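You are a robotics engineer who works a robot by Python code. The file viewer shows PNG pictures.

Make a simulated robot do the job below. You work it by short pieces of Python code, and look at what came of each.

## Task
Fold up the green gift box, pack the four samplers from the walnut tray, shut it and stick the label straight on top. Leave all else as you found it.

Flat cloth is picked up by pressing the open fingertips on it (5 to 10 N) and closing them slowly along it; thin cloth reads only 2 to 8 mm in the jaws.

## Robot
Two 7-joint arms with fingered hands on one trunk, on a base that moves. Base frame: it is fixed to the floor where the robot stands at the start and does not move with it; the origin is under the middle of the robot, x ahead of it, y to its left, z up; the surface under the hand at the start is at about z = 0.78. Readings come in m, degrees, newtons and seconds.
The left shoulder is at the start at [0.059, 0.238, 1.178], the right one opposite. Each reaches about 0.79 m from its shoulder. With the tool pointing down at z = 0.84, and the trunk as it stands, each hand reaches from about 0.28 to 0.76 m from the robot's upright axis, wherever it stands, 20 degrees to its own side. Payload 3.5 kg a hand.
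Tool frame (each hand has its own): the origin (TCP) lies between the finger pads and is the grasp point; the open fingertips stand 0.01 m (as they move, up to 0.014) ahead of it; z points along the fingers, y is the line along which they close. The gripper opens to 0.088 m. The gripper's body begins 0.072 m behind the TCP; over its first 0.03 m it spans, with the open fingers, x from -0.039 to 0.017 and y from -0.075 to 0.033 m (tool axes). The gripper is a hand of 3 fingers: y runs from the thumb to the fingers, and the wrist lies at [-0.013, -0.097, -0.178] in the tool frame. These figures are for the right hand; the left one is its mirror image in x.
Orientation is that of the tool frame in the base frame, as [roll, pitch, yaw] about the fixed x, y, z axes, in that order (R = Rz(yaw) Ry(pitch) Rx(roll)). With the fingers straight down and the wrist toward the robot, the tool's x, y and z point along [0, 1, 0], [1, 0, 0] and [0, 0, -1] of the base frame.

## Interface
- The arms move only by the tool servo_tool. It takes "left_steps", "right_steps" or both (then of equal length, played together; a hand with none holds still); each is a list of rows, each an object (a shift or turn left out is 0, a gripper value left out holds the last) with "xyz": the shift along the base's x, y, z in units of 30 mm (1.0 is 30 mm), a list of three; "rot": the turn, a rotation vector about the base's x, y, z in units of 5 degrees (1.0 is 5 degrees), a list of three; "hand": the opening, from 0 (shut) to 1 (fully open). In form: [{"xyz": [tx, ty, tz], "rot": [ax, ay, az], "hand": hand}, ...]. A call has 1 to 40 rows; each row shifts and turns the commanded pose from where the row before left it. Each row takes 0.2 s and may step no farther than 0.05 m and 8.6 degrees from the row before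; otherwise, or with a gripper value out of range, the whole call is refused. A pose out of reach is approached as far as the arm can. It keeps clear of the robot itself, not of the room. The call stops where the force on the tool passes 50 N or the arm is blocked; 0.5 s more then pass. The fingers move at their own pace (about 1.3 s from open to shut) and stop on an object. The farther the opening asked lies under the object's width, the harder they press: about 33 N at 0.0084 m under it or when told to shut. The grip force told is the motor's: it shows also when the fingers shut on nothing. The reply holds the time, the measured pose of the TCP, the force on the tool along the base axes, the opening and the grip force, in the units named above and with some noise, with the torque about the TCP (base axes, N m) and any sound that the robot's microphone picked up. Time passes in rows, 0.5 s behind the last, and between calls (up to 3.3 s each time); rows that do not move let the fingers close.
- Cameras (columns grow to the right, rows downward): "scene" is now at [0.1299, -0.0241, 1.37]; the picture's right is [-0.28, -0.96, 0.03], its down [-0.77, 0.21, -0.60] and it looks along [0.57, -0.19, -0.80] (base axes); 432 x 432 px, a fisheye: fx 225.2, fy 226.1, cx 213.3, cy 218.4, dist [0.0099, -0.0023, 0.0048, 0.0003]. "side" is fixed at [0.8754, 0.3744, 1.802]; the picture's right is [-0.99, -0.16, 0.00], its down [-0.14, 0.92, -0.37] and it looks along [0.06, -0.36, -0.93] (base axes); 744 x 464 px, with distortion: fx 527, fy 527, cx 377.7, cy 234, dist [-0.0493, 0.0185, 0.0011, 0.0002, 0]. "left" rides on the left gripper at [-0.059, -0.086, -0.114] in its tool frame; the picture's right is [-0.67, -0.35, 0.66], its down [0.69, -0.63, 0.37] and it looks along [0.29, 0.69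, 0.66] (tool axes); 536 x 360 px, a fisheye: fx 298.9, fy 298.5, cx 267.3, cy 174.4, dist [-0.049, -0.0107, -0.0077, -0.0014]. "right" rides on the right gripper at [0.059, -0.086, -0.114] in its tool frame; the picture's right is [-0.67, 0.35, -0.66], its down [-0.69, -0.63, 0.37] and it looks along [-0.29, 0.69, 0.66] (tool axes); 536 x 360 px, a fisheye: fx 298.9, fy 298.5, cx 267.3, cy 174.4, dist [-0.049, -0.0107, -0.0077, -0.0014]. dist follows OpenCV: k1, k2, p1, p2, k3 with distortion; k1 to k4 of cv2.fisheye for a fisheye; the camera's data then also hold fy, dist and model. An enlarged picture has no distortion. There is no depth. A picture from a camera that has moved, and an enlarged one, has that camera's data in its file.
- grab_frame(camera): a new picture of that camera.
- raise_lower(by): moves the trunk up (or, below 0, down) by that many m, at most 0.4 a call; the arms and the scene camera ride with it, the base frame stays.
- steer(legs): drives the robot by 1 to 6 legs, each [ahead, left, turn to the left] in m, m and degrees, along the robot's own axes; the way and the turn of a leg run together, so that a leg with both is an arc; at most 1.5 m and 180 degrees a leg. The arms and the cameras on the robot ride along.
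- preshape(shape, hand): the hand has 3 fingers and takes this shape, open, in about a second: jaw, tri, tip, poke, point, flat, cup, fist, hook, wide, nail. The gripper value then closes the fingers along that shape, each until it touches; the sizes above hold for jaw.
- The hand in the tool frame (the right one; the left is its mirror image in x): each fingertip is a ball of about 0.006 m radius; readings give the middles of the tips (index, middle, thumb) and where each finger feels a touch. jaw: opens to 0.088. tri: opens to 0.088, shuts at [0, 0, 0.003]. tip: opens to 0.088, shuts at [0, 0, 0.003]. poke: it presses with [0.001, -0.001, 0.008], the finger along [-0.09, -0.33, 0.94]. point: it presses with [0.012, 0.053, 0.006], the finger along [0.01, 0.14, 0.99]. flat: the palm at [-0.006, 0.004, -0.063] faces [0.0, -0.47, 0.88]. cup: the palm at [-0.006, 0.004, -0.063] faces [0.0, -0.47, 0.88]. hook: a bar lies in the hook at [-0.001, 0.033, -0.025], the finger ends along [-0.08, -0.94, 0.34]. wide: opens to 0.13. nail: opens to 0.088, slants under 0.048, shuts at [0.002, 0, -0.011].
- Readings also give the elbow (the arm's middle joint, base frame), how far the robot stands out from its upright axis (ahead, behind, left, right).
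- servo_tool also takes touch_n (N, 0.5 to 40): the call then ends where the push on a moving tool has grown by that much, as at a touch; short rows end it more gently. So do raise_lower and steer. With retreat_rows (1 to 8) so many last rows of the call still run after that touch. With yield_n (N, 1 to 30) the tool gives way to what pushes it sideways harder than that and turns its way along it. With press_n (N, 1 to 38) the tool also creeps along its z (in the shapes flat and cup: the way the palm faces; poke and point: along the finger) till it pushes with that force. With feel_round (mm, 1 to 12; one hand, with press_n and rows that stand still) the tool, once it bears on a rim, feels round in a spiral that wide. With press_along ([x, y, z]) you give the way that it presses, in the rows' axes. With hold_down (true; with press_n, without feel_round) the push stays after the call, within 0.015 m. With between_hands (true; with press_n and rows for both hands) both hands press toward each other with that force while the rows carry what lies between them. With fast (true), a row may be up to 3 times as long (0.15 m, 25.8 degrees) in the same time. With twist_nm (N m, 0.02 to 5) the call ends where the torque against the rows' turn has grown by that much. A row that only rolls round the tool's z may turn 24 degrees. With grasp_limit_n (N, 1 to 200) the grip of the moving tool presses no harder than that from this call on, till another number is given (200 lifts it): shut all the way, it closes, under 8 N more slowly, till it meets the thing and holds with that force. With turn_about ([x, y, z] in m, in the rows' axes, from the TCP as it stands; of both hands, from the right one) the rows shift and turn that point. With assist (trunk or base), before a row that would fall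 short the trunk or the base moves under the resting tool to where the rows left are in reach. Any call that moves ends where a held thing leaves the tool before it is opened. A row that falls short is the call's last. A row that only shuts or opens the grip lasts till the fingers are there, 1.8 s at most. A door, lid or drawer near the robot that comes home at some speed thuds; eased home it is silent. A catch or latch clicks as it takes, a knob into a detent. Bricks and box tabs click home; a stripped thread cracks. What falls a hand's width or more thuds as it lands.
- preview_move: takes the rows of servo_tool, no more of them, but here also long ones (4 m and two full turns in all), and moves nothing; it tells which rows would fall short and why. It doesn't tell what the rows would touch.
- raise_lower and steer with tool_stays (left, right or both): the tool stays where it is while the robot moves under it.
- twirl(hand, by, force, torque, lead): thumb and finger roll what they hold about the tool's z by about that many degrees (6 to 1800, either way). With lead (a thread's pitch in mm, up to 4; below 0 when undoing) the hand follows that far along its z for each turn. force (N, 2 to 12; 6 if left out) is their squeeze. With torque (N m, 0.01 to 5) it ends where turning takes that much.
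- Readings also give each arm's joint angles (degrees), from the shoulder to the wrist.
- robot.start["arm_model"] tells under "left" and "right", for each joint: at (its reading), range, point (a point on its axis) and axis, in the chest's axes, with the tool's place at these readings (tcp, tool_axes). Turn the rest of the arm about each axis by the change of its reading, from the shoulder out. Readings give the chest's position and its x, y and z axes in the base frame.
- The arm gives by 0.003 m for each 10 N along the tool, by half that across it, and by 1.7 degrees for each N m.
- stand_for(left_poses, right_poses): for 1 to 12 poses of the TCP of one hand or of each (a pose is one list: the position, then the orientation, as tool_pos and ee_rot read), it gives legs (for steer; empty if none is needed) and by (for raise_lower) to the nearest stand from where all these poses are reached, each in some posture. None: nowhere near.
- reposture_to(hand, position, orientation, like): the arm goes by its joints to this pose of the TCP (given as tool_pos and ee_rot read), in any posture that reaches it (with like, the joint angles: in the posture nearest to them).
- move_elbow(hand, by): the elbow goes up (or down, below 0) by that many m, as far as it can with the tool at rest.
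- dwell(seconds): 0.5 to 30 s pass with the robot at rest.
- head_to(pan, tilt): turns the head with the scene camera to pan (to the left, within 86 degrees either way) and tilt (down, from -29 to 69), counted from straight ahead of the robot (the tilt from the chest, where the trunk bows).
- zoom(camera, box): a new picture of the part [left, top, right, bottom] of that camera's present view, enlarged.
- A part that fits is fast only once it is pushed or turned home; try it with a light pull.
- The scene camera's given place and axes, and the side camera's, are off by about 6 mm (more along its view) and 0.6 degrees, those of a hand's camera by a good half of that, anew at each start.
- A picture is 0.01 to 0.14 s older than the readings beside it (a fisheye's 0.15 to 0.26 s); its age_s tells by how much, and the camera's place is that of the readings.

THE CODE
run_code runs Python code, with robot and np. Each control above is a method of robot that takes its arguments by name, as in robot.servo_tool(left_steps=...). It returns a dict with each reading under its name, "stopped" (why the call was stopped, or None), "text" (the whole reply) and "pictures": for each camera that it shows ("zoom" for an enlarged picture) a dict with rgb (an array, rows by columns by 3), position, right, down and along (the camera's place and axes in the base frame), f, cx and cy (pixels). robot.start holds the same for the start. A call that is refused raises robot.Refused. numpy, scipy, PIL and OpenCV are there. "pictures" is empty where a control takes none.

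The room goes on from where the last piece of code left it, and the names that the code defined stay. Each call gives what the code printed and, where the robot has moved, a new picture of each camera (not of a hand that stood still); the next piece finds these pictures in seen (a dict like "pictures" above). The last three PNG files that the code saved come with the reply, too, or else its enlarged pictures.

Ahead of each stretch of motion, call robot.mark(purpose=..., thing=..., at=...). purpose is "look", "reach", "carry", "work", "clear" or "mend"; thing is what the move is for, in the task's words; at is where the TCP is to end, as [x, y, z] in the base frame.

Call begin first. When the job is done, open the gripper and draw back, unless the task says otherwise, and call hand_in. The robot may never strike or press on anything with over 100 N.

Request:
begin()

```text
The code runs in /workdir/runs/start0.
time_s: 0.0
left_tool_pos: [0.5645, 0.1181, 1.0043]
left_ee_rot: [-179.9, 0.0, 90.0]
left_force: [0.1, 0.6, -0.9]
left_wrist_torque: [0.0, 0.01, -0.01]
left_opening: 0.0876
left_grip_force: 0.1
left_shape: jaw
left_fingertips: [[-0.0052, 0.0485, 0.0021], [0.0092, 0.0499, 0.003], [0.0002, -0.0501, 0.0015]]
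left_joint angles: [51.6, -8.2, 6.2, 100.6, 35.5, -133.8, 54.3]
left_elbow: [0.2687, 0.1623, 0.9753]
right_tool_pos: [0.4678, -0.2445, 0.9956]
right_ee_rot: [-180.0, 0.0, 90.0]
right_force: [0.2, 0.1, -0.3]
right_wrist_torque: [0.01, -0.01, -0.02]
right_opening: 0.0874
right_grip_force: 0.0
right_shape: jaw
right_fingertips: [[0.0051, 0.0487, 0.0017], [-0.0094, 0.05, 0.0031], [0.0004, -0.0507, 0.0015]]
right_joint angles: [42.3, -12.3, 25.3, 127.6, 54.2, -159.7, 47.4]
right_elbow: [0.2294, -0.1629, 0.9396]
trunk travel left (down, up): [-0.252, 0.203]
robot x, y, heading: [-0.003, -0.0056, -0.0]
stands out: [0.629, 0.23, 0.313, 0.316]
chest position: [0.006, -0.0007, 1.1751]
chest axes: [[0.9936, 0.0, -0.1131], [0.0, 1.0, 0.0003], [0.1131, -0.0003, 0.9936]]
head pan, tilt: [-16.5, 46.9]
at 0 s; pictures: scene, right, left, side
```

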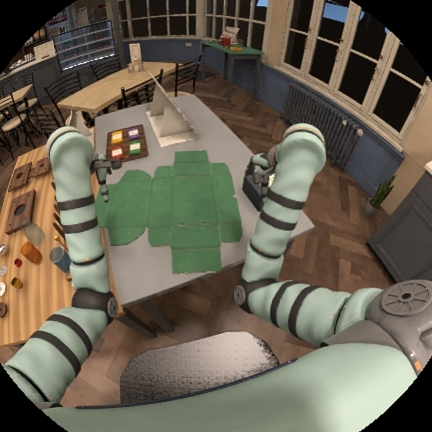

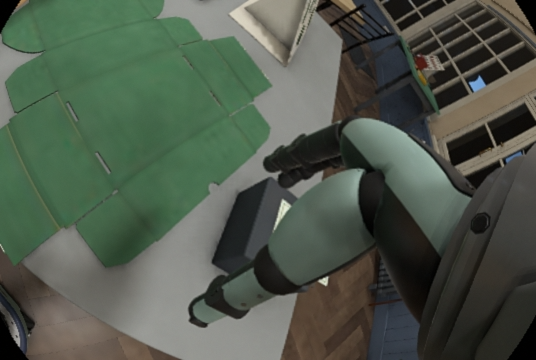

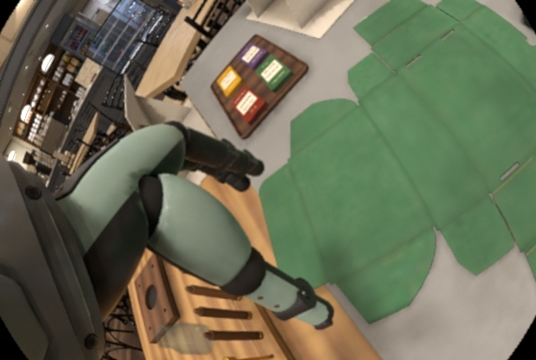

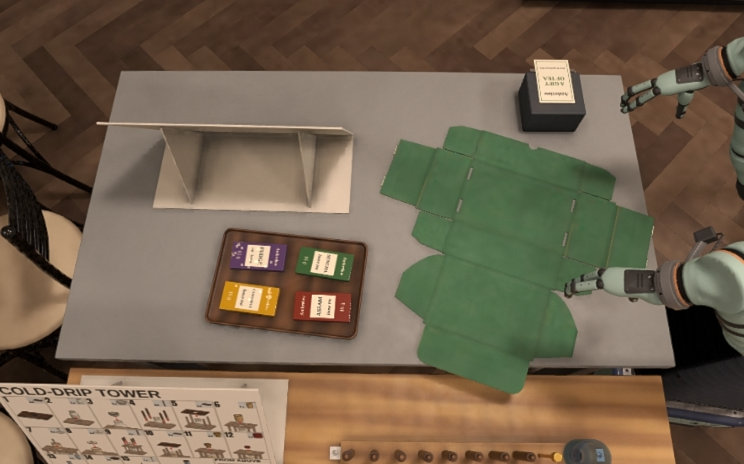

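```python
import json, os
print(os.getcwd(), os.listdir('.'))
print(robot.start.keys())
for k,v in robot.start['pictures'].items():
    print(k, {a:b for a,b in v.items() if a!='rgb'})
print(robot.start['arm_model'])
r=robot.zoom(camera='side', box=[370,110,670,410])
print({a:b for a,b in r['pictures']['zoom'].items() if a!='rgb'}, r['pictures']['zoom']['rgb'].shape)
r=robot.zoom(camera='side', box=[190,210,390,350])
r=robot.zoom(camera='side', box=[490,40,610,150])
```

```text
/workdir/runs/start0 ['now.json', '.link', '.new', '.mark', '.shown', 'printed.txt', 'pics']
dict_keys(['stopped', 'text', 'time_s', 'left_tool_pos', 'left_ee_rot', 'left_force', 'left_wrist_torque', 'left_opening', 'left_grip_force', 'left_shape', 'left_fingertips', 'left_joint angles', 'left_elbow', 'right_tool_pos', 'right_ee_rot', 'right_force', 'right_wrist_torque', 'right_opening', 'right_grip_force', 'right_shape', 'right_fingertips', 'right_joint angles', 'right_elbow', 'trunk travel left (down, up)', 'robot x, y, heading', 'stands out', 'chest position', 'chest axes', 'head pan, tilt', 'pictures', 'arm_model'])
scene {'position': array([ 0.1299, -0.0241,  1.37  ]), 'right': array([-0.2827, -0.9587,  0.0319]), 'down': array([-0.7723,  0.2077, -0.6003]), 'along': array([ 0.5689, -0.1943, -0.7991]), 'f': 225.2, 'cx': 213.3, 'cy': 218.4, 'fy': 226.1, 'dist': array([ 0.0099, -0.0023,  0.0048,  0.0003]), 'model': 'fisheye', 'age_s': 0.188}
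right {'position': array([ 0.3812, -0.1873,  1.1087]), 'right': array([ 0.3496, -0.6705,  0.6544]), 'down': array([-0.631 , -0.6848, -0.3645]), 'along': array([ 0.6925, -0.2856, -0.6625]), 'f': 298.9, 'cx': 267.3, 'cy': 174.4, 'fy': 298.5, 'dist': array([-0.049 , -0.0107, -0.0077, -0.0014]), 'model': 'fisheye', 'age_s': 0.21}
left {'position': array([0.4789, 0.0582, 1.1182]), 'right': array([-0.3486, -0.6698, -0.6556]), 'down': array([-0.6298,  0.6854, -0.3655]), 'along': array([ 0.6942,  0.2855, -0.6609]), 'f': 298.9, 'cx': 267.3, 'cy': 174.4, 'fy': 298.5, 'dist': array([-0.049 , -0.0107, -0.0077, -0.0014]), 'model': 'fisheye', 'age_s': 0.181}
side {'position': array([0.8754, 0.3744, 1.802 ]), 'right': array([-0.9878, -0.1558,  0.    ]), 'down': array([-0.1448,  0.9183, -0.3683]), 'along': array([ 0.0574, -0.3638, -0.9297]), 'f': 527.0, 'cx': 377.7, 'cy': 234.0, 'fy': 527.0, 'dist': array([-0.0493,  0.0185,  0.0011,  0.0002,  0.    ]), 'model': 'radial', 'age_s': 0.093}
{'left': {'at': [51.57, -8.22, 6.23, 100.63, 35.46, -133.77, 54.34], 'range': [[-66.0, 170.0], [-23.0, 147.0], [-147.0, 147.0], [2.0, 144.0], [-164.0, 164.0], [-164.0, 164.0], [-172.0, 172.0]], 'point': [[0.0364, 0.1733, 0.0009], [0.0519, 0.2385, 0.0081], [0.116, 0.2164, -0.0516], [0.2844, 0.1612, -0.1694], [0.3547, 0.1462, -0.1058], [0.4539, 0.1306, 0.0607], [0.4918, 0.1306, 0.0208]], 'axis': [[0.0009, -0.9554, -0.2953], [0.6193, -0.2313, 0.7503], [-0.7096, 0.2443, 0.661], [-0.267, -0.9613, 0.0686], [-0.5101, 0.0806, -0.8563], [-0.8542, -0.5053, -0.1228], [-0.6895, -0.0003, 0.7243]], 'slides': [False, False, False, False, False, False, False], 'tcp': [0.5705, 0.1179, -0.1049], 'tool_axes': [[-0.0005, 1.0, -0.0001], [0.9934, 0.0005, 0.1148], [0.1148, 0.0, -0.9934]]}, 'right': {'at': [42.3, -12.29, 25.33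, 127.58, 54.22, -159.73, 47.45], 'range': [[-66.0, 170.0], [-23.0, 147.0], [-147.0, 147.0], [2.0, 144.0], [-164.0, 164.0], [-164.0, 164.0], [-172.0, 172.0]], 'point': [[0.0363, -0.1727, 0.001], [0.0497, -0.2386, 0.006], [0.1029, -0.2133, -0.0626], [0.2502, -0.1608, -0.2068], [0.3037, -0.19, -0.1328], [0.3586, -0.2573, 0.0411], [0.3965, -0.2573, 0.0013]], 'axis': [[-0.0009, -0.9553, 0.2958], [-0.7378, -0.199, -0.6451], [0.5881, 0.2796, -0.7589], [-0.0162, -0.9341, -0.3567], [0.2822, -0.3465, 0.8946], [0.8068, -0.5857, 0.0778], [0.6895, -0.0003, -0.7243]], 'slides': [False, False, False, False, False, False, False], 'tcp': [0.4752, -0.2447, -0.1244], 'tool_axes': [[0.0001, 1.0, -0.0003], [0.9934, -0.0001, 0.1148], [0.1148, -0.0003, -0.9934]]}}
{'position': array([0.8754, 0.3744, 1.802 ]), 'right': array([-0.9878, -0.1558,  0.    ]), 'down': array([-0.1448,  0.9183, -0.3683]), 'along': array([ 0.0574, -0.3638, -0.9297]), 'f': 798.0, 'cx': 152.7, 'cy': 191.0, 'age_s': 0.093} (462, 744, 3)
at 0 s; pictures: 002_zoom.png, 003_zoom.png, 004_zoom.png
```

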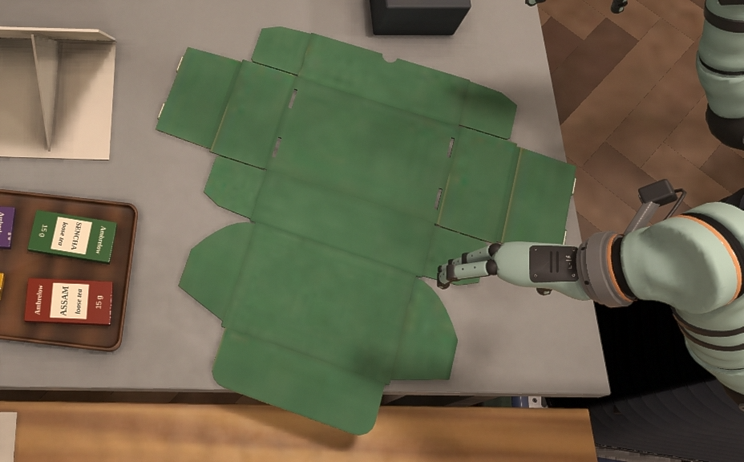

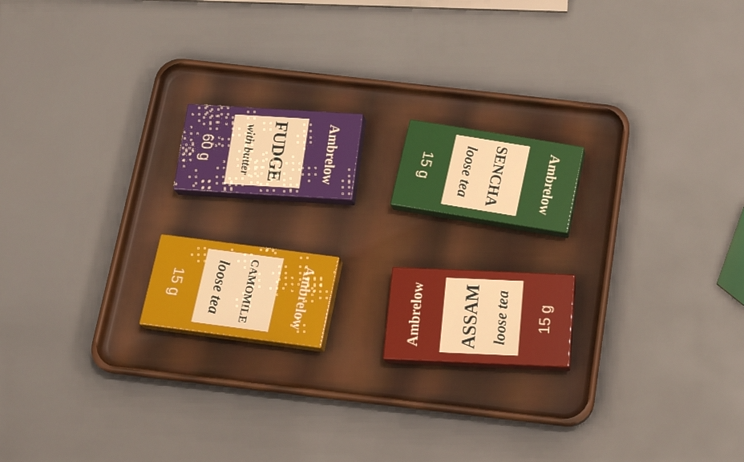

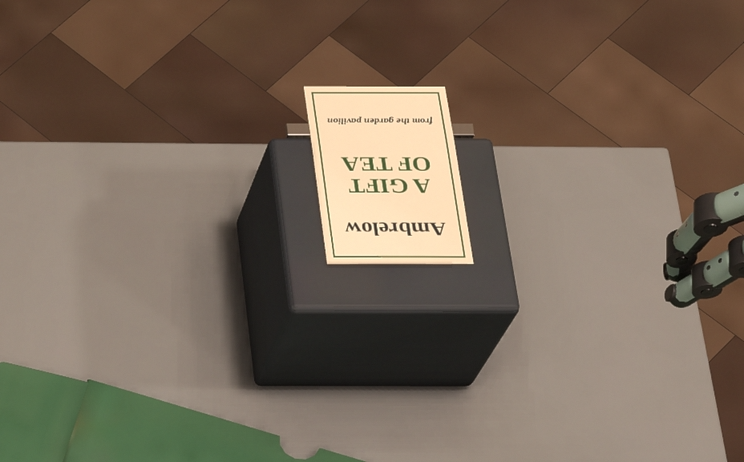

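```python
r=robot.zoom(camera='right', box=[220,0,360,90])
r=robot.zoom(camera='scene', box=[125,55,225,155])
r=robot.zoom(camera='side', box=[80,100,370,230])
```

```text
at 0 s; pictures: 005_zoom.png, 006_zoom.png, 007_zoom.png
```

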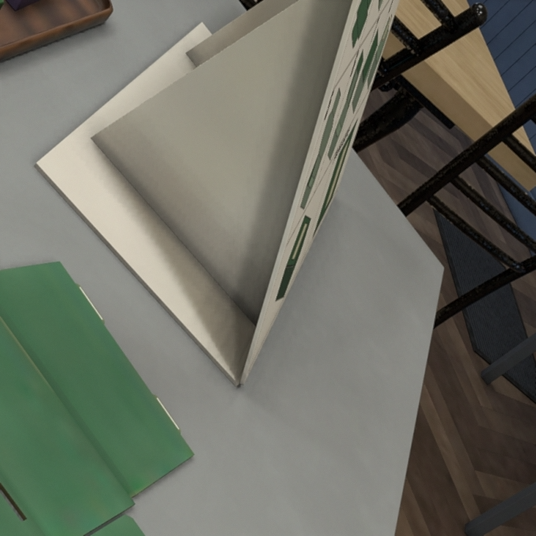

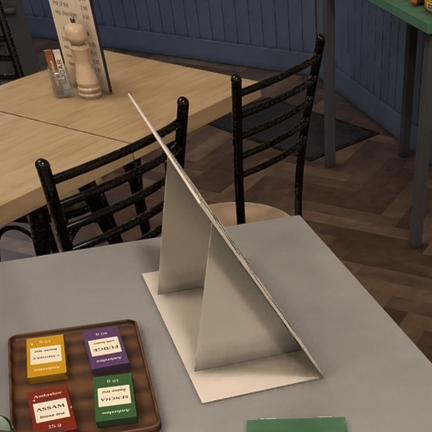

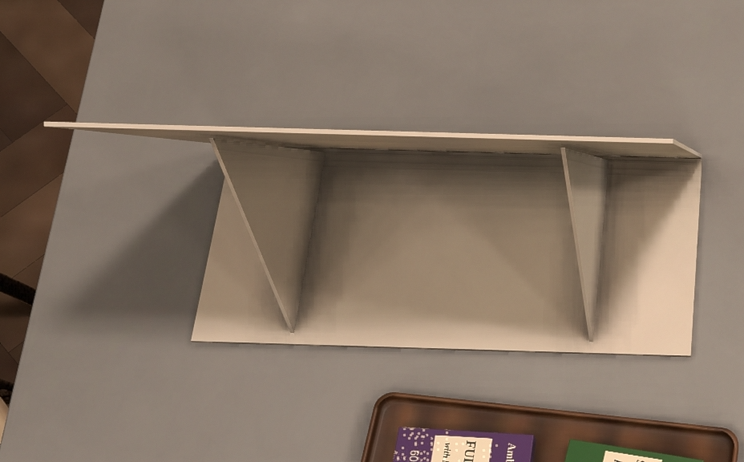

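```python
r=robot.zoom(camera='right', box=[190,160,350,300])
r=robot.zoom(camera='scene', box=[90,130,290,290])
r=robot.zoom(camera='right', box=[0,60,160,280])
```

```text
at 0 s; pictures: 008_zoom.png, 009_zoom.png, 010_zoom.png
```

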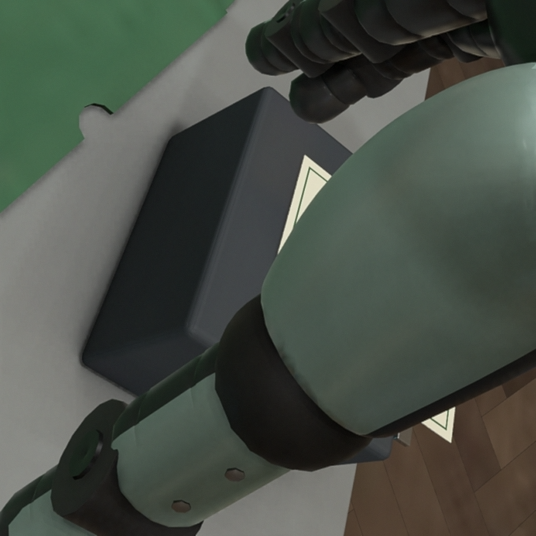

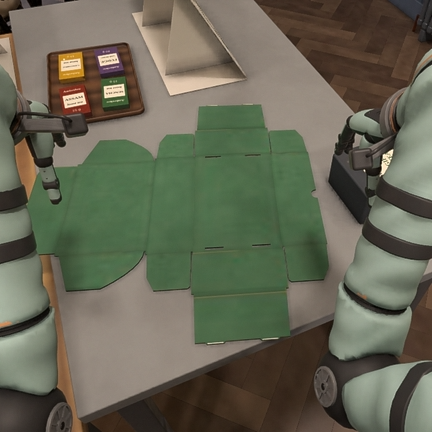

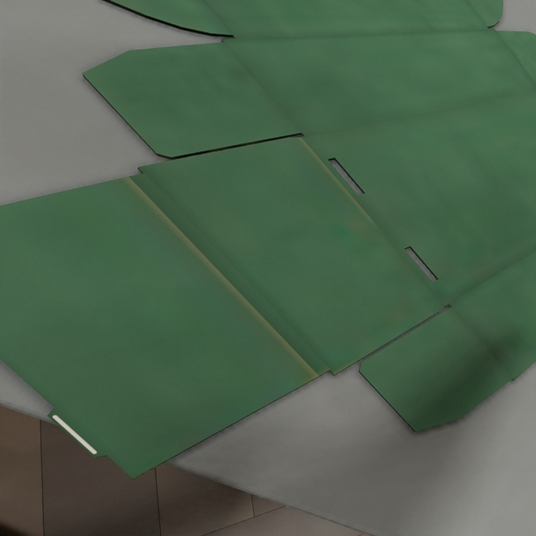

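```python
import cv2
from PIL import Image, ImageDraw
def proj(cam,P):
    P=np.atleast_2d(np.array(P,float))
    d=P-np.array(cam['position'])
    x=d@np.array(cam['right']); y=d@np.array(cam['down']); z=d@np.array(cam['along'])
    f=cam['f']; fy=cam.get('fy',f)
    m=cam.get('model',None); D=cam.get('dist',None)
    if m=='fisheye':
        r=np.hypot(x,y); th=np.arctan2(r,z)
        td=th*(1+D[0]*th**2+D[1]*th**4+D[2]*th**6+D[3]*th**8)
        s=td/np.maximum(r,1e-12)
        u=f*x*s+cam['cx']; v=fy*y*s+cam['cy']
        bad=th>1.45
        u[bad]=-1e4; v[bad]=-1e4
    else:
        a=x/z;b=y/z
        if D is not None:
            r2=a*a+b*b; k=1+D[0]*r2+D[1]*r2**2+D[4]*r2**3
            a,b=a*k+2*D[2]*a*b+D[3]*(r2+2*a*a), b*k+D[2]*(r2+2*b*b)+2*D[3]*a*b
        u=f*a+cam['cx']; v=fy*b+cam['cy']
        u[z<=0]=-1e4
    return np.stack([u,v],1)
def ray(cam,uv):
    u,v=uv; f=cam['f']; fy=cam.get('fy',f); m=cam.get('model',None); D=cam.get('dist',None)
    a=(u-cam['cx'])/f; b=(v-cam['cy'])/fy
    if m=='fisheye':
        td=np.hypot(a,b); th=td
        for i in range(20): th=td/(1+D[0]*th**2+D[1]*th**4+D[2]*th**6+D[3]*th**8)
        s=np.sin(th)/max(td,1e-12); d=np.array([a*s,b*s,np.cos(th)])
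    else:
        x,y=a,b
        if D is not None:
            for i in range(20):
                r2=x*x+y*y;k=1+D[0]*r2+D[1]*r2**2+D[4]*r2**3
                x,y=(a-2*D[2]*x*y-D[3]*(r2+2*x*x))/k,(b-D[2]*(r2+2*y*y)-2*D[3]*x*y)/k
        d=np.array([x,y,1.])
    w=d[0]*np.array(cam['right'])+d[1]*np.array(cam['down'])+d[2]*np.array(cam['along'])
    return np.array(cam['position']),w/np.linalg.norm(w)
def onz(cam,uv,z):
    o,w=ray(cam,uv); return o+w*(z-o[2])/w[2]
def tri(*obs):
    A=np.zeros((3,3));b=np.zeros(3);R=[]
    for cam,uv in obs:
        o,w=ray(cam,uv); M=np.eye(3)-np.outer(w,w); A+=M;b+=M@o;R.append((o,M))
    p=np.linalg.solve(A,b); return p,[float(np.linalg.norm(M@(p-o))) for o,M in R]
def ortho(cam,x0,x1,y0,y1,z,res=0.001,grid=0.05):
    # picture: right=+x, up=+y
    xs=np.arange(x0,x1,res); ys=np.arange(y1,y0,-res)
    X,Y=np.meshgrid(xs,ys); P=np.stack([X.ravel(),Y.ravel(),np.full(X.size,z)],1)
    uv=proj(cam,P).astype(np.float32)
    im=cv2.remap(np.ascontiguousarray(cam['rgb']),uv[:,0].reshape(X.shape),uv[:,1].reshape(X.shape),cv2.INTER_CUBIC)
    if grid:
        for gx in np.arange(np.ceil(x0/grid)*grid,x1,grid):
            c=int(round((gx-x0)/res)); im[::4,min(c,im.shape[1]-1)]=(255,255,0); cv2.putText(im,'%.2f'%gx,(c+2,12),0,0.35,(255,255,255),1)
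        for gy in np.arange(np.ceil(y0/grid)*grid,y1,grid):
            c=int(round((y1-gy)/res)); im[min(c,im.shape[0]-1),::4]=(255,255,0); cv2.putText(im,'%.2f'%gy,(2,c-2),0,0.35,(255,255,255),1)
    return im
def save(im,n): Image.fromarray(im).save(n)
S0=robot.start['pictures']
for uv in [(120,71),(622,75),(675,366),(55,360)]: print(onz(S0['side'],uv,0.78).round(3))
save(ortho(S0['side'],0.25,1.05,-0.45,0.3,0.78),'o_side.png')
save(ortho(S0['right'],0.25,1.05,-0.45,0.3,0.78),'o_right.png')
save(ortho(S0['left'],0.25,1.05,-0.45,0.3,0.78),'o_left.png')
```

```text
[ 1.621 -0.348  0.78 ]
[ 0.422 -0.524  0.78 ]
[0.331 0.155 0.78 ]
[1.515 0.331 0.78 ]
at 0 s; pictures: o_side.png, o_right.png, o_left.png
```

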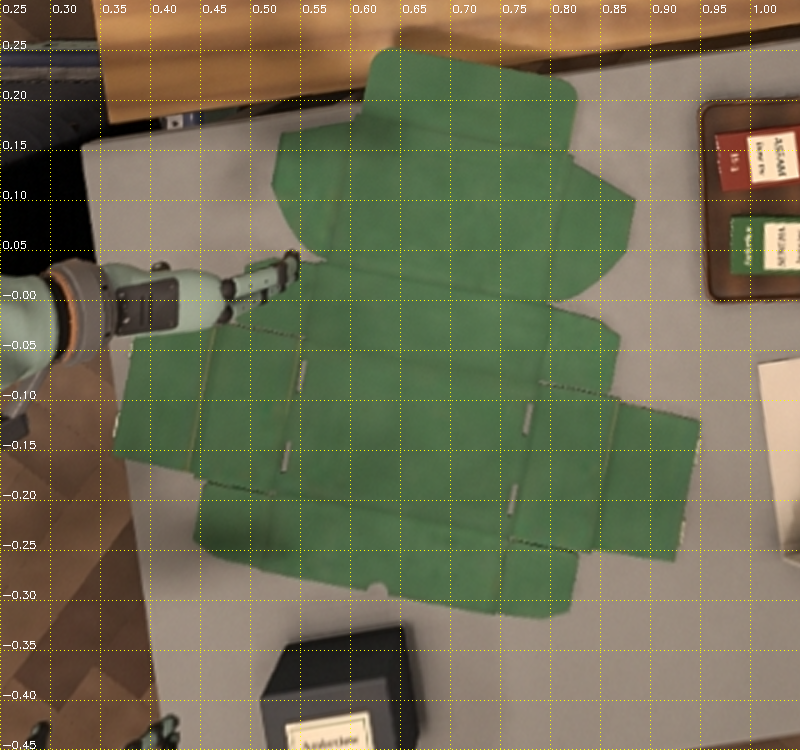

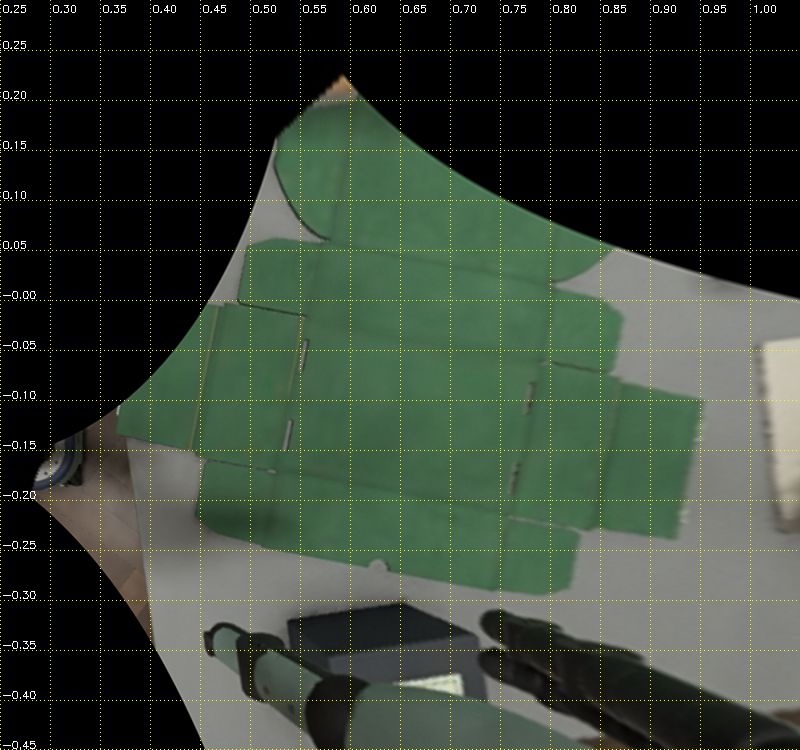

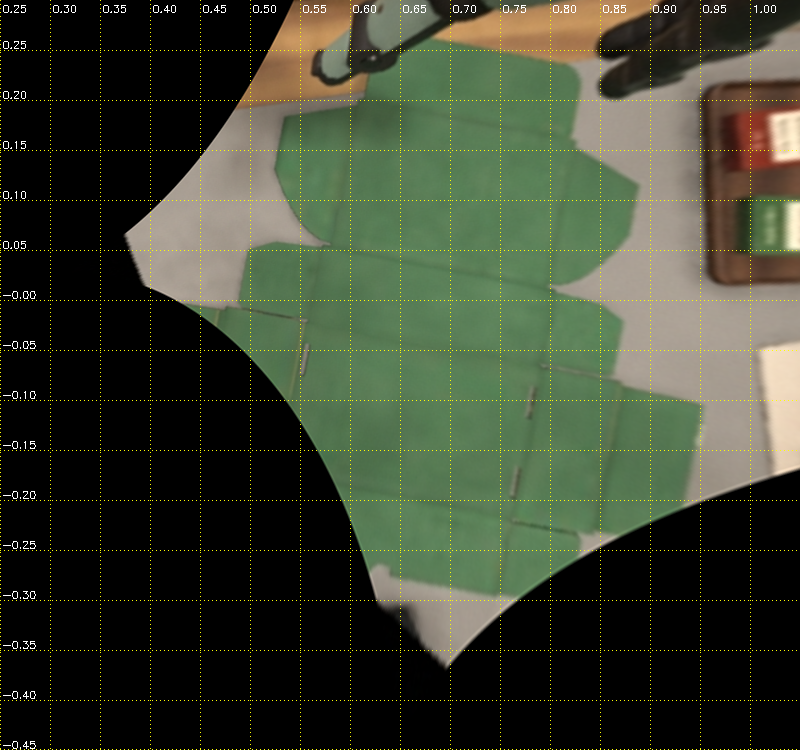

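```python
def Z(camera,box):
    return robot.zoom(camera=camera, box=[int(b) for b in box])['pictures']['zoom']
z1=Z('right',[50,170,170,290]); z2=Z('right',[170,90,290,210]); z3=Z('right',[170,20,290,120])
```

```text
at 0 s; pictures: 011_zoom.png, 012_zoom.png, 013_zoom.png
```

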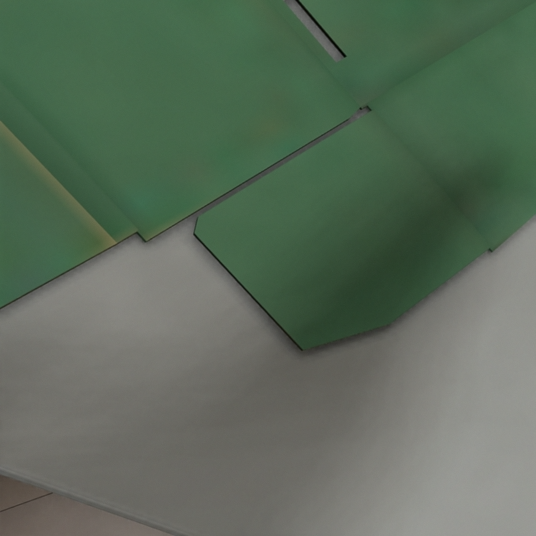

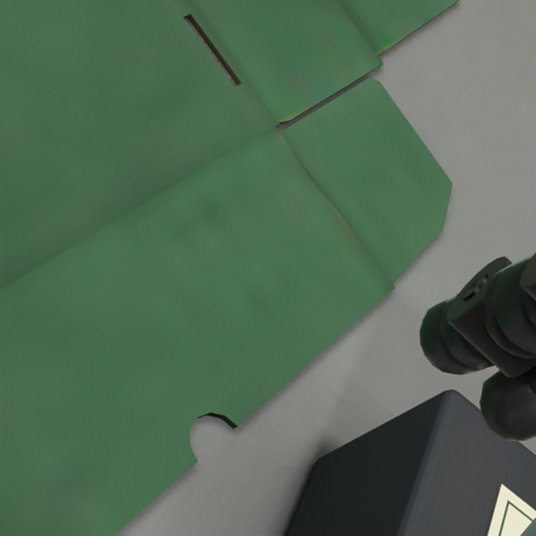

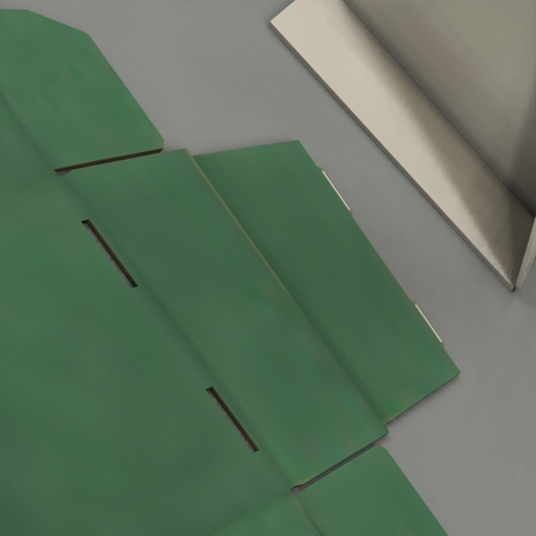

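```python
z4=Z('left',[320,200,536,340]); z5=Z('left',[280,0,460,140]); z6=Z('scene',[140,215,250,285])
```

```text
at 0 s; pictures: 014_zoom.png, 015_zoom.png, 016_zoom.png
```

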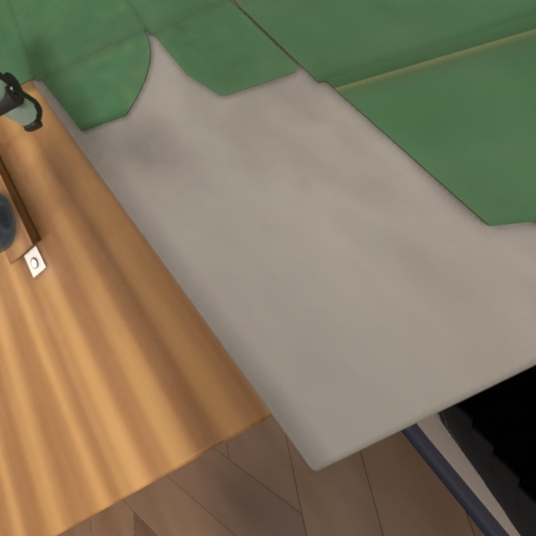

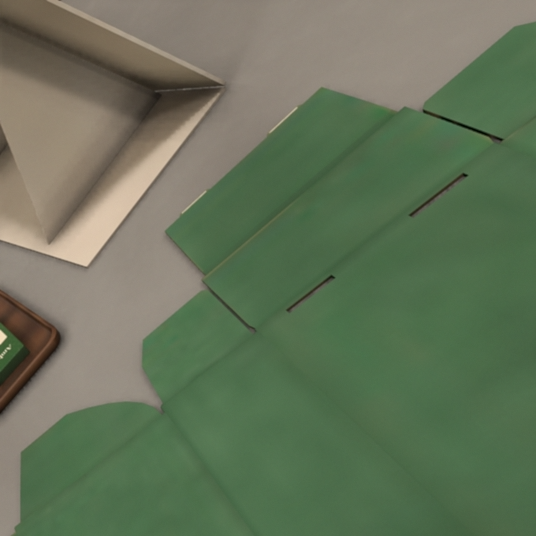

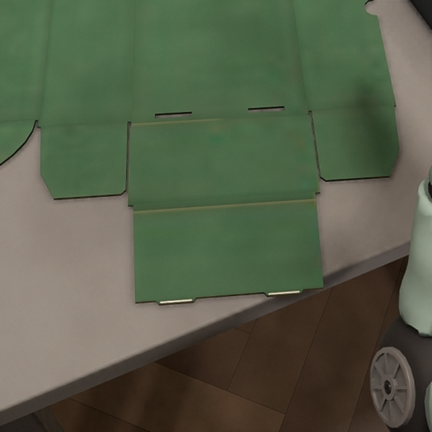

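```python
pairs={'inner+y':((299,140),(166,231)),'inner-y':((459,373),(322,87)),'otop+y':((187,150),(203,281)),'otop-y':((388,432),(405,107)),
'slotA':((85,221),(288,310)),'slotB':((256,451),(466,175)),'card1':((270,22),(87,266)),'card2':((514,290),(224,86)),'basecorner+y':((56,171),(254,331)),'basecorner-y':((293,490),(501,141)),'ear':((90,35),(143,340))}
for k,(a,b) in pairs.items():
    p,e=tri((z3,a),(z5,b)); print(k,p.round(4),np.round(e,4))
def mosaic(camera,cam,x0,x1,y0,y1,z,res,n=(3,3)):
    out=None
    xs=np.arange(x0,x1,res); ys=np.arange(y1,y0,-res)
    X,Y=np.meshgrid(xs,ys); P=np.stack([X.ravel(),Y.ravel(),np.full(X.size,z)],1)
    out=ortho(cam,x0,x1,y0,y1,z,res,None)
    H,W=cam['rgb'].shape[:2]
    for i in range(n[0]):
        for j in range(n[1]):
            cx=np.linspace(x0,x1,n[0]+1)[i:i+2]; cy=np.linspace(y0,y1,n[1]+1)[j:j+2]
            uv=proj(cam,[[a,b,z] for a in cx for b in cy])
            lo=np.clip(uv.min(0)-3,0,[W,H]); hi=np.clip(uv.max(0)+3,0,[W,H])
            if (hi-lo).min()<10: continue
            zz=Z(camera,[*lo,*hi])
            im=ortho(zz,x0,x1,y0,y1,z,res,None)
            q=proj(zz,P); h,w=zz['rgb'].shape[:2]
            m=((X>=cx[0])&(X<=cx[1])&(Y>=cy[0])&(Y<=cy[1])).ravel()&(q[:,0]>1)&(q[:,0]<w-2)&(q[:,1]>1)&(q[:,1]<h-2)
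            out[m.reshape(X.shape)]=im[m.reshape(X.shape)]
    return out
mS=mosaic('side',S0['side'],0.33,0.98,-0.35,0.28,0.78,0.0005)
mC=mosaic('scene',S0['scene'],0.33,0.98,-0.35,0.28,0.78,0.0005)
mR=mosaic('right',S0['right'],0.33,0.98,-0.35,0.28,0.78,0.0005)
save(mS,'mS.png');save(mC,'mC.png');save(mR,'mR.png')
```

```text
inner+y [ 0.9446 -0.1027  0.7842] [0.0013 0.0013]
inner-y [ 0.92   -0.2408  0.7825] [0.0001 0.0001]
otop+y [ 0.8661 -0.0802  0.7823] [0.0012 0.0012]
otop-y [ 0.8375 -0.2321  0.7822] [0. 0.]
slotA [ 0.7781 -0.0851  0.7841] [0.0004 0.0004]
slotB [ 0.7578 -0.195   0.7826] [0.0001 0.0001]
card1 [ 1.0012 -0.0465  0.7843] [0.0009 0.0009]
card2 [ 1.031  -0.2356  0.7807] [0.0001 0.0001]
basecorner+y [ 0.7861 -0.0636  0.7843] [0.0004 0.0004]
basecorner-y [ 0.7572 -0.217   0.7833] [0.0001 0.0001]
ear [ 0.8684 -0.0199  0.783 ] [0.001 0.001]
at 0 s; pictures: mS.png, mC.png, mR.png
```

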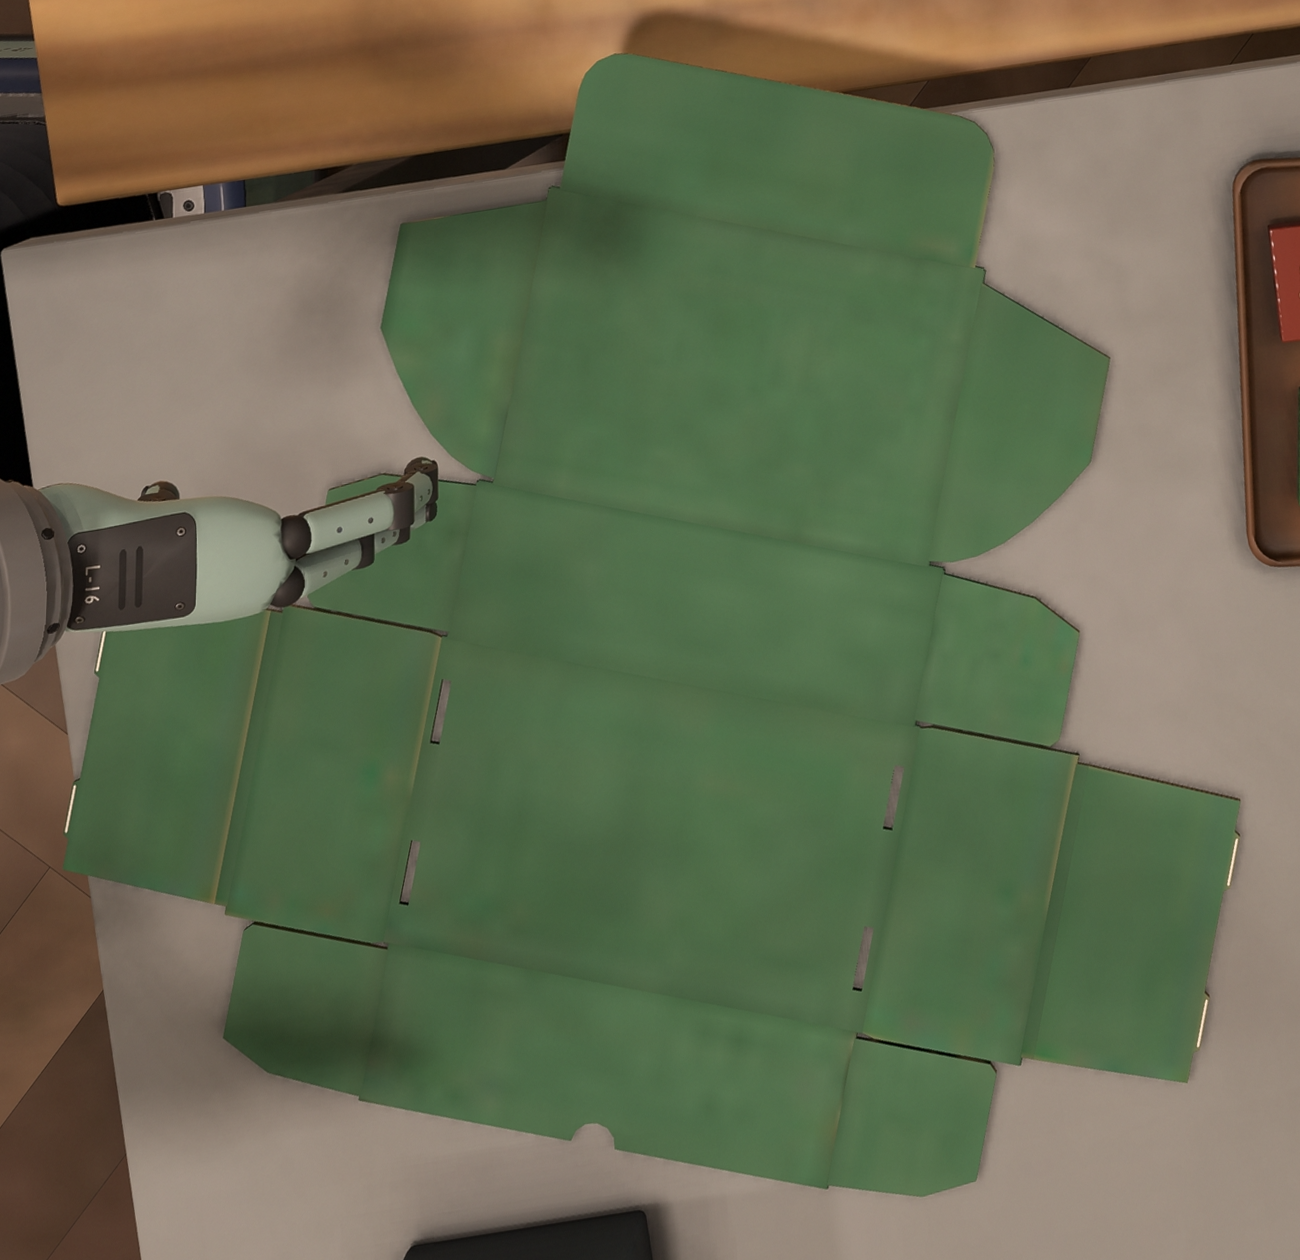

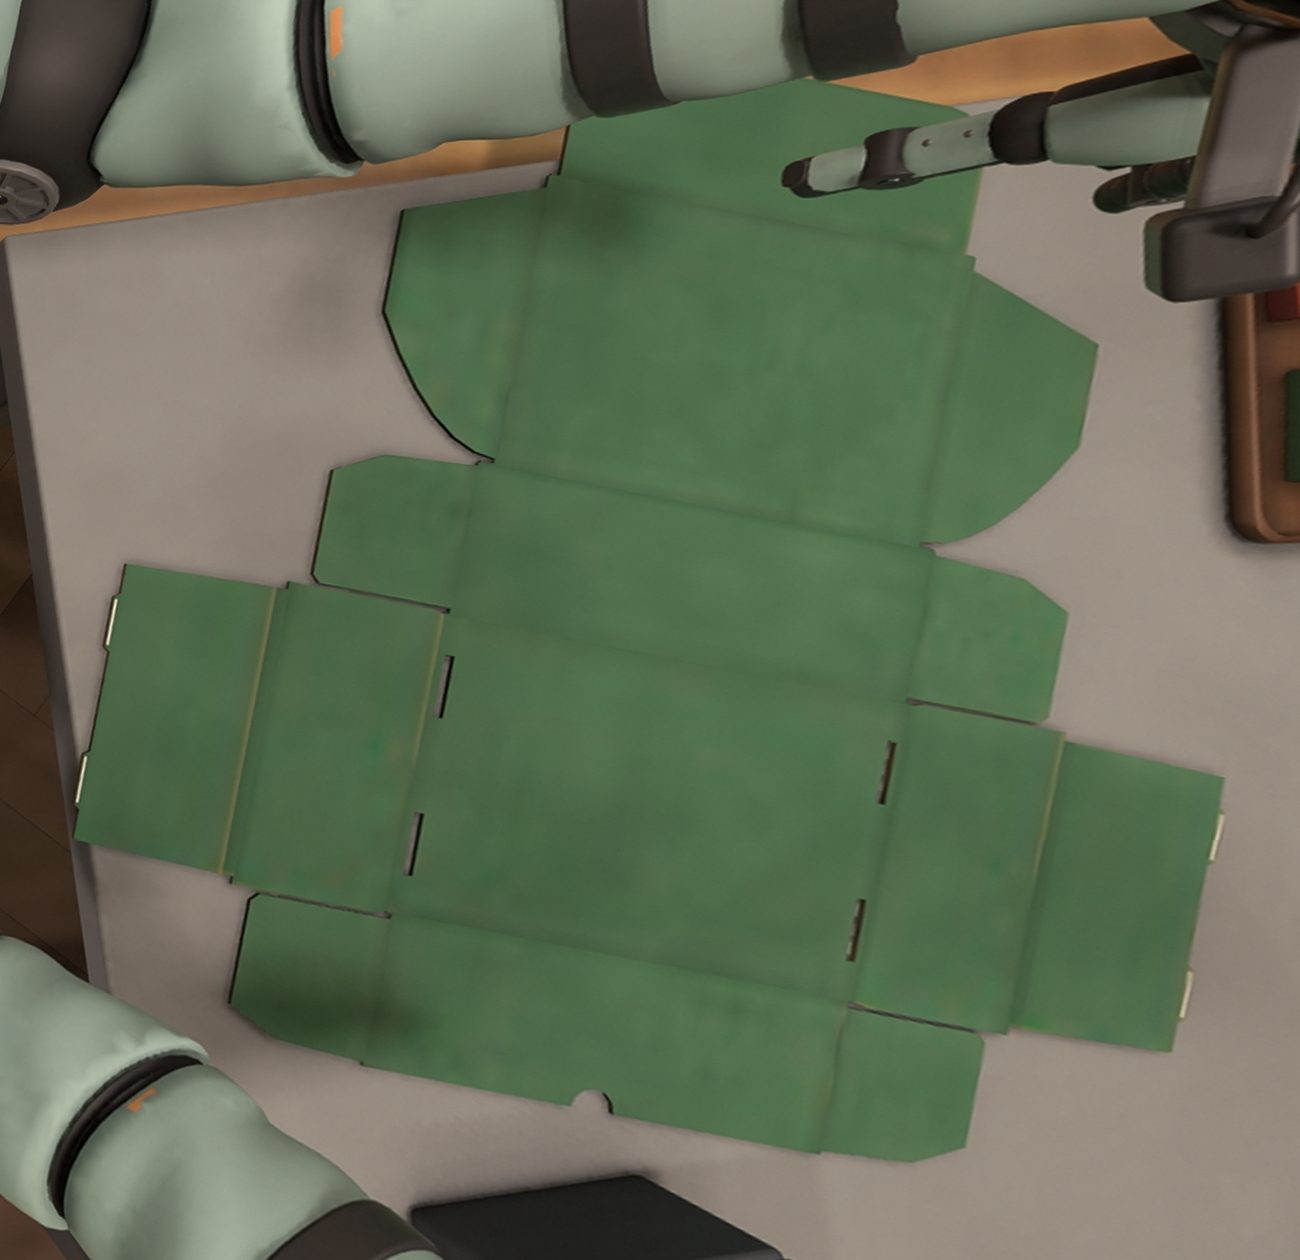

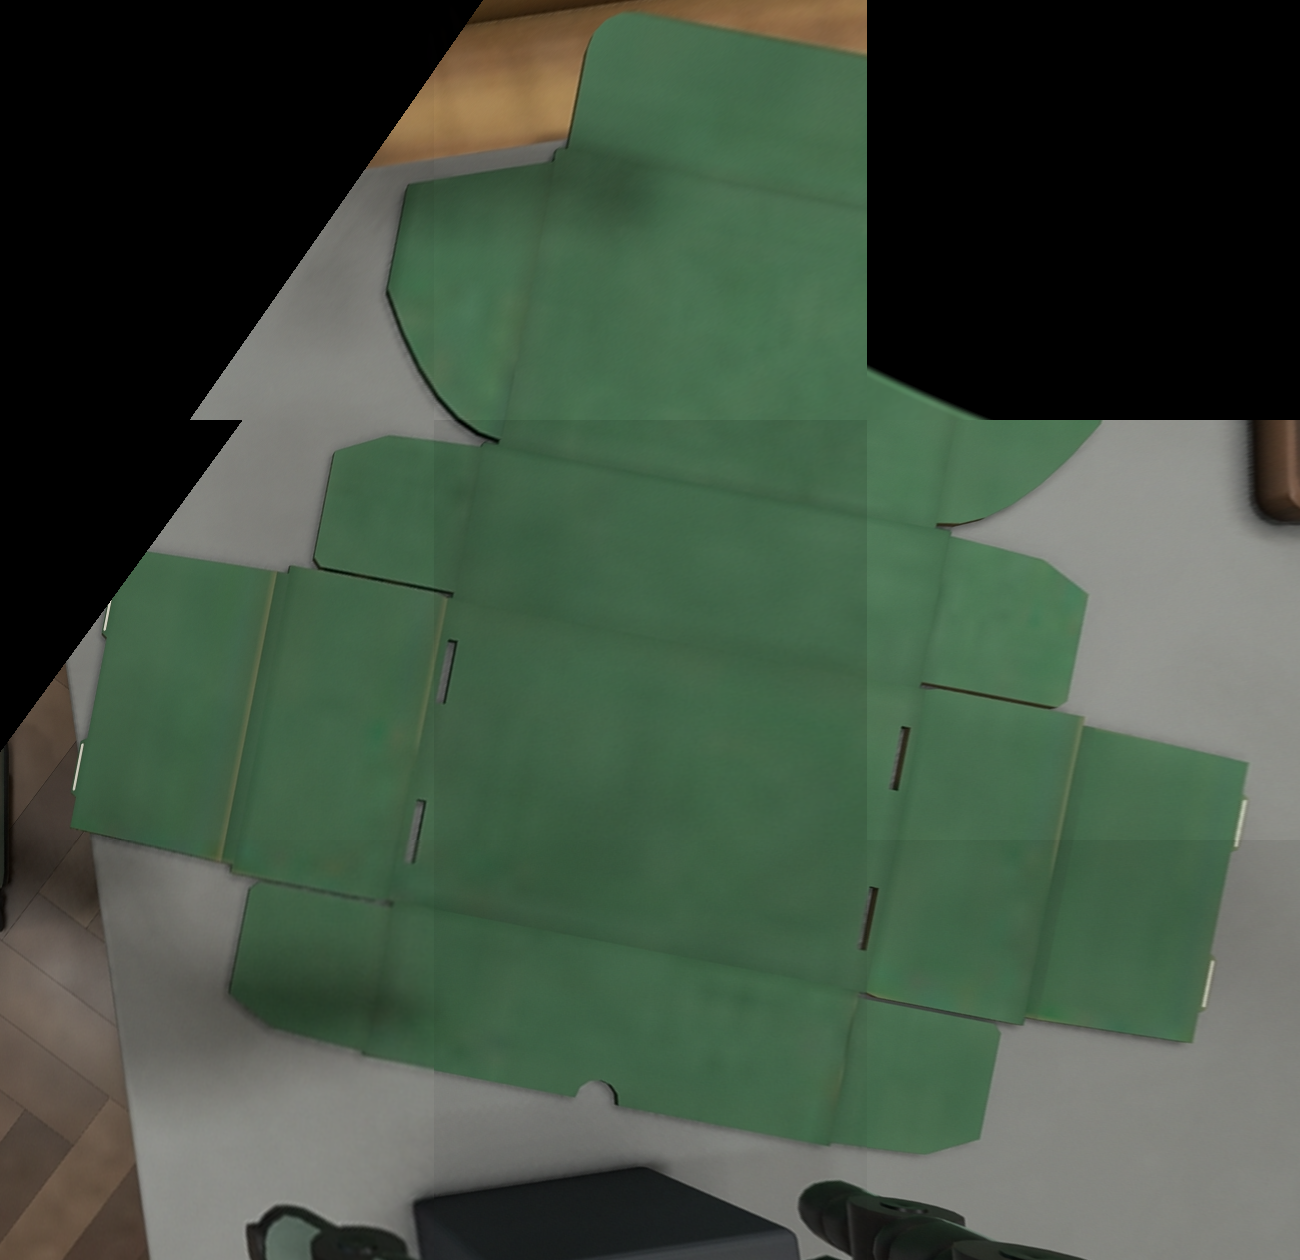

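```python
za=Z('right',[180,285,240,335]); zb=Z('right',[255,140,315,195]); zc=Z('scene',[250,130,432,420])
sc=S0['scene']
for n,uv,z in [('cab1',(368,250),0),('cab2',(395,287),0),('plant',(372,213),0),('rad',(340,165),0),('base',(200,335),0.3),('baseR',(275,350),0.3),('baseL',(125,375),0.3),('leg',(165,332),0),('leg2',(130,312),0.5)]:
    print(n,onz(sc,uv,z).round(2))
print(onz(S0['side'],(630,5),0),onz(S0['side'],(520,5),0),onz(S0['side'],(100,0),0),onz(S0['side'],(744,0),0))
```

```text
cab1 [ 0.46 -1.51  0.  ]
cab2 [ 0.06 -1.58  0.  ]
plant [ 0.77 -1.86  0.  ]
rad [ 1.45 -1.95  0.  ]
base [ 0.27 -0.04  0.3 ]
baseR [ 0.09 -0.35  0.3 ]
baseL [0.15 0.35 0.3 ]
leg [0.38 0.16 0.  ]
leg2 [0.39 0.21 0.5 ]
[ 2.84089649e-02 -1.61676100e+00  2.22044605e-16] [ 0.52568766 -1.52949388  0.        ] [ 2.42350750e+00 -1.27288146e+00 -2.22044605e-16] [-0.50113472 -1.74297752  0.        ]
at 0 s; pictures: 043_zoom.png, 044_zoom.png, 045_zoom.png
```

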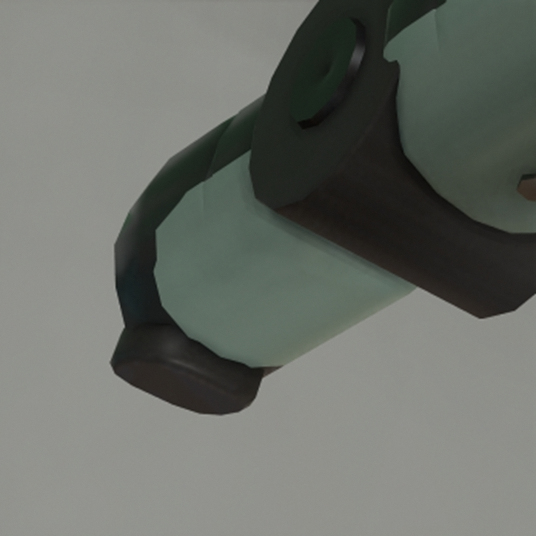

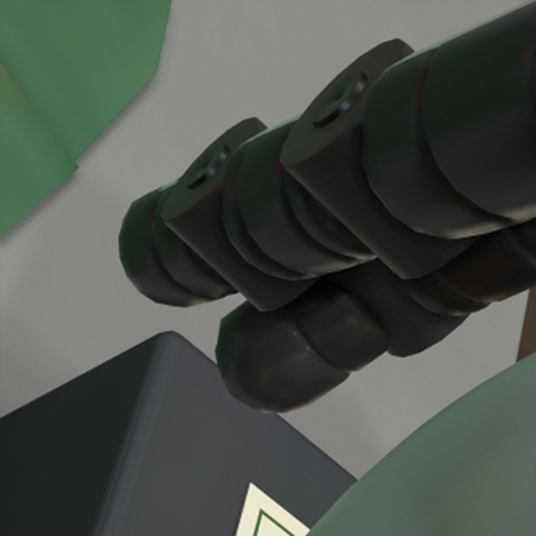

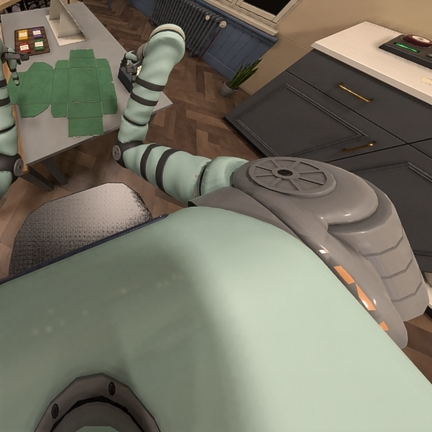

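```python
za=Z('scene',[100,260,300,410]); zb=Z('right',[0,240,200,360]); zc=Z('scene',[220,130,330,260])
```

```text
at 0 s; pictures: 046_zoom.png, 047_zoom.png, 048_zoom.png
```

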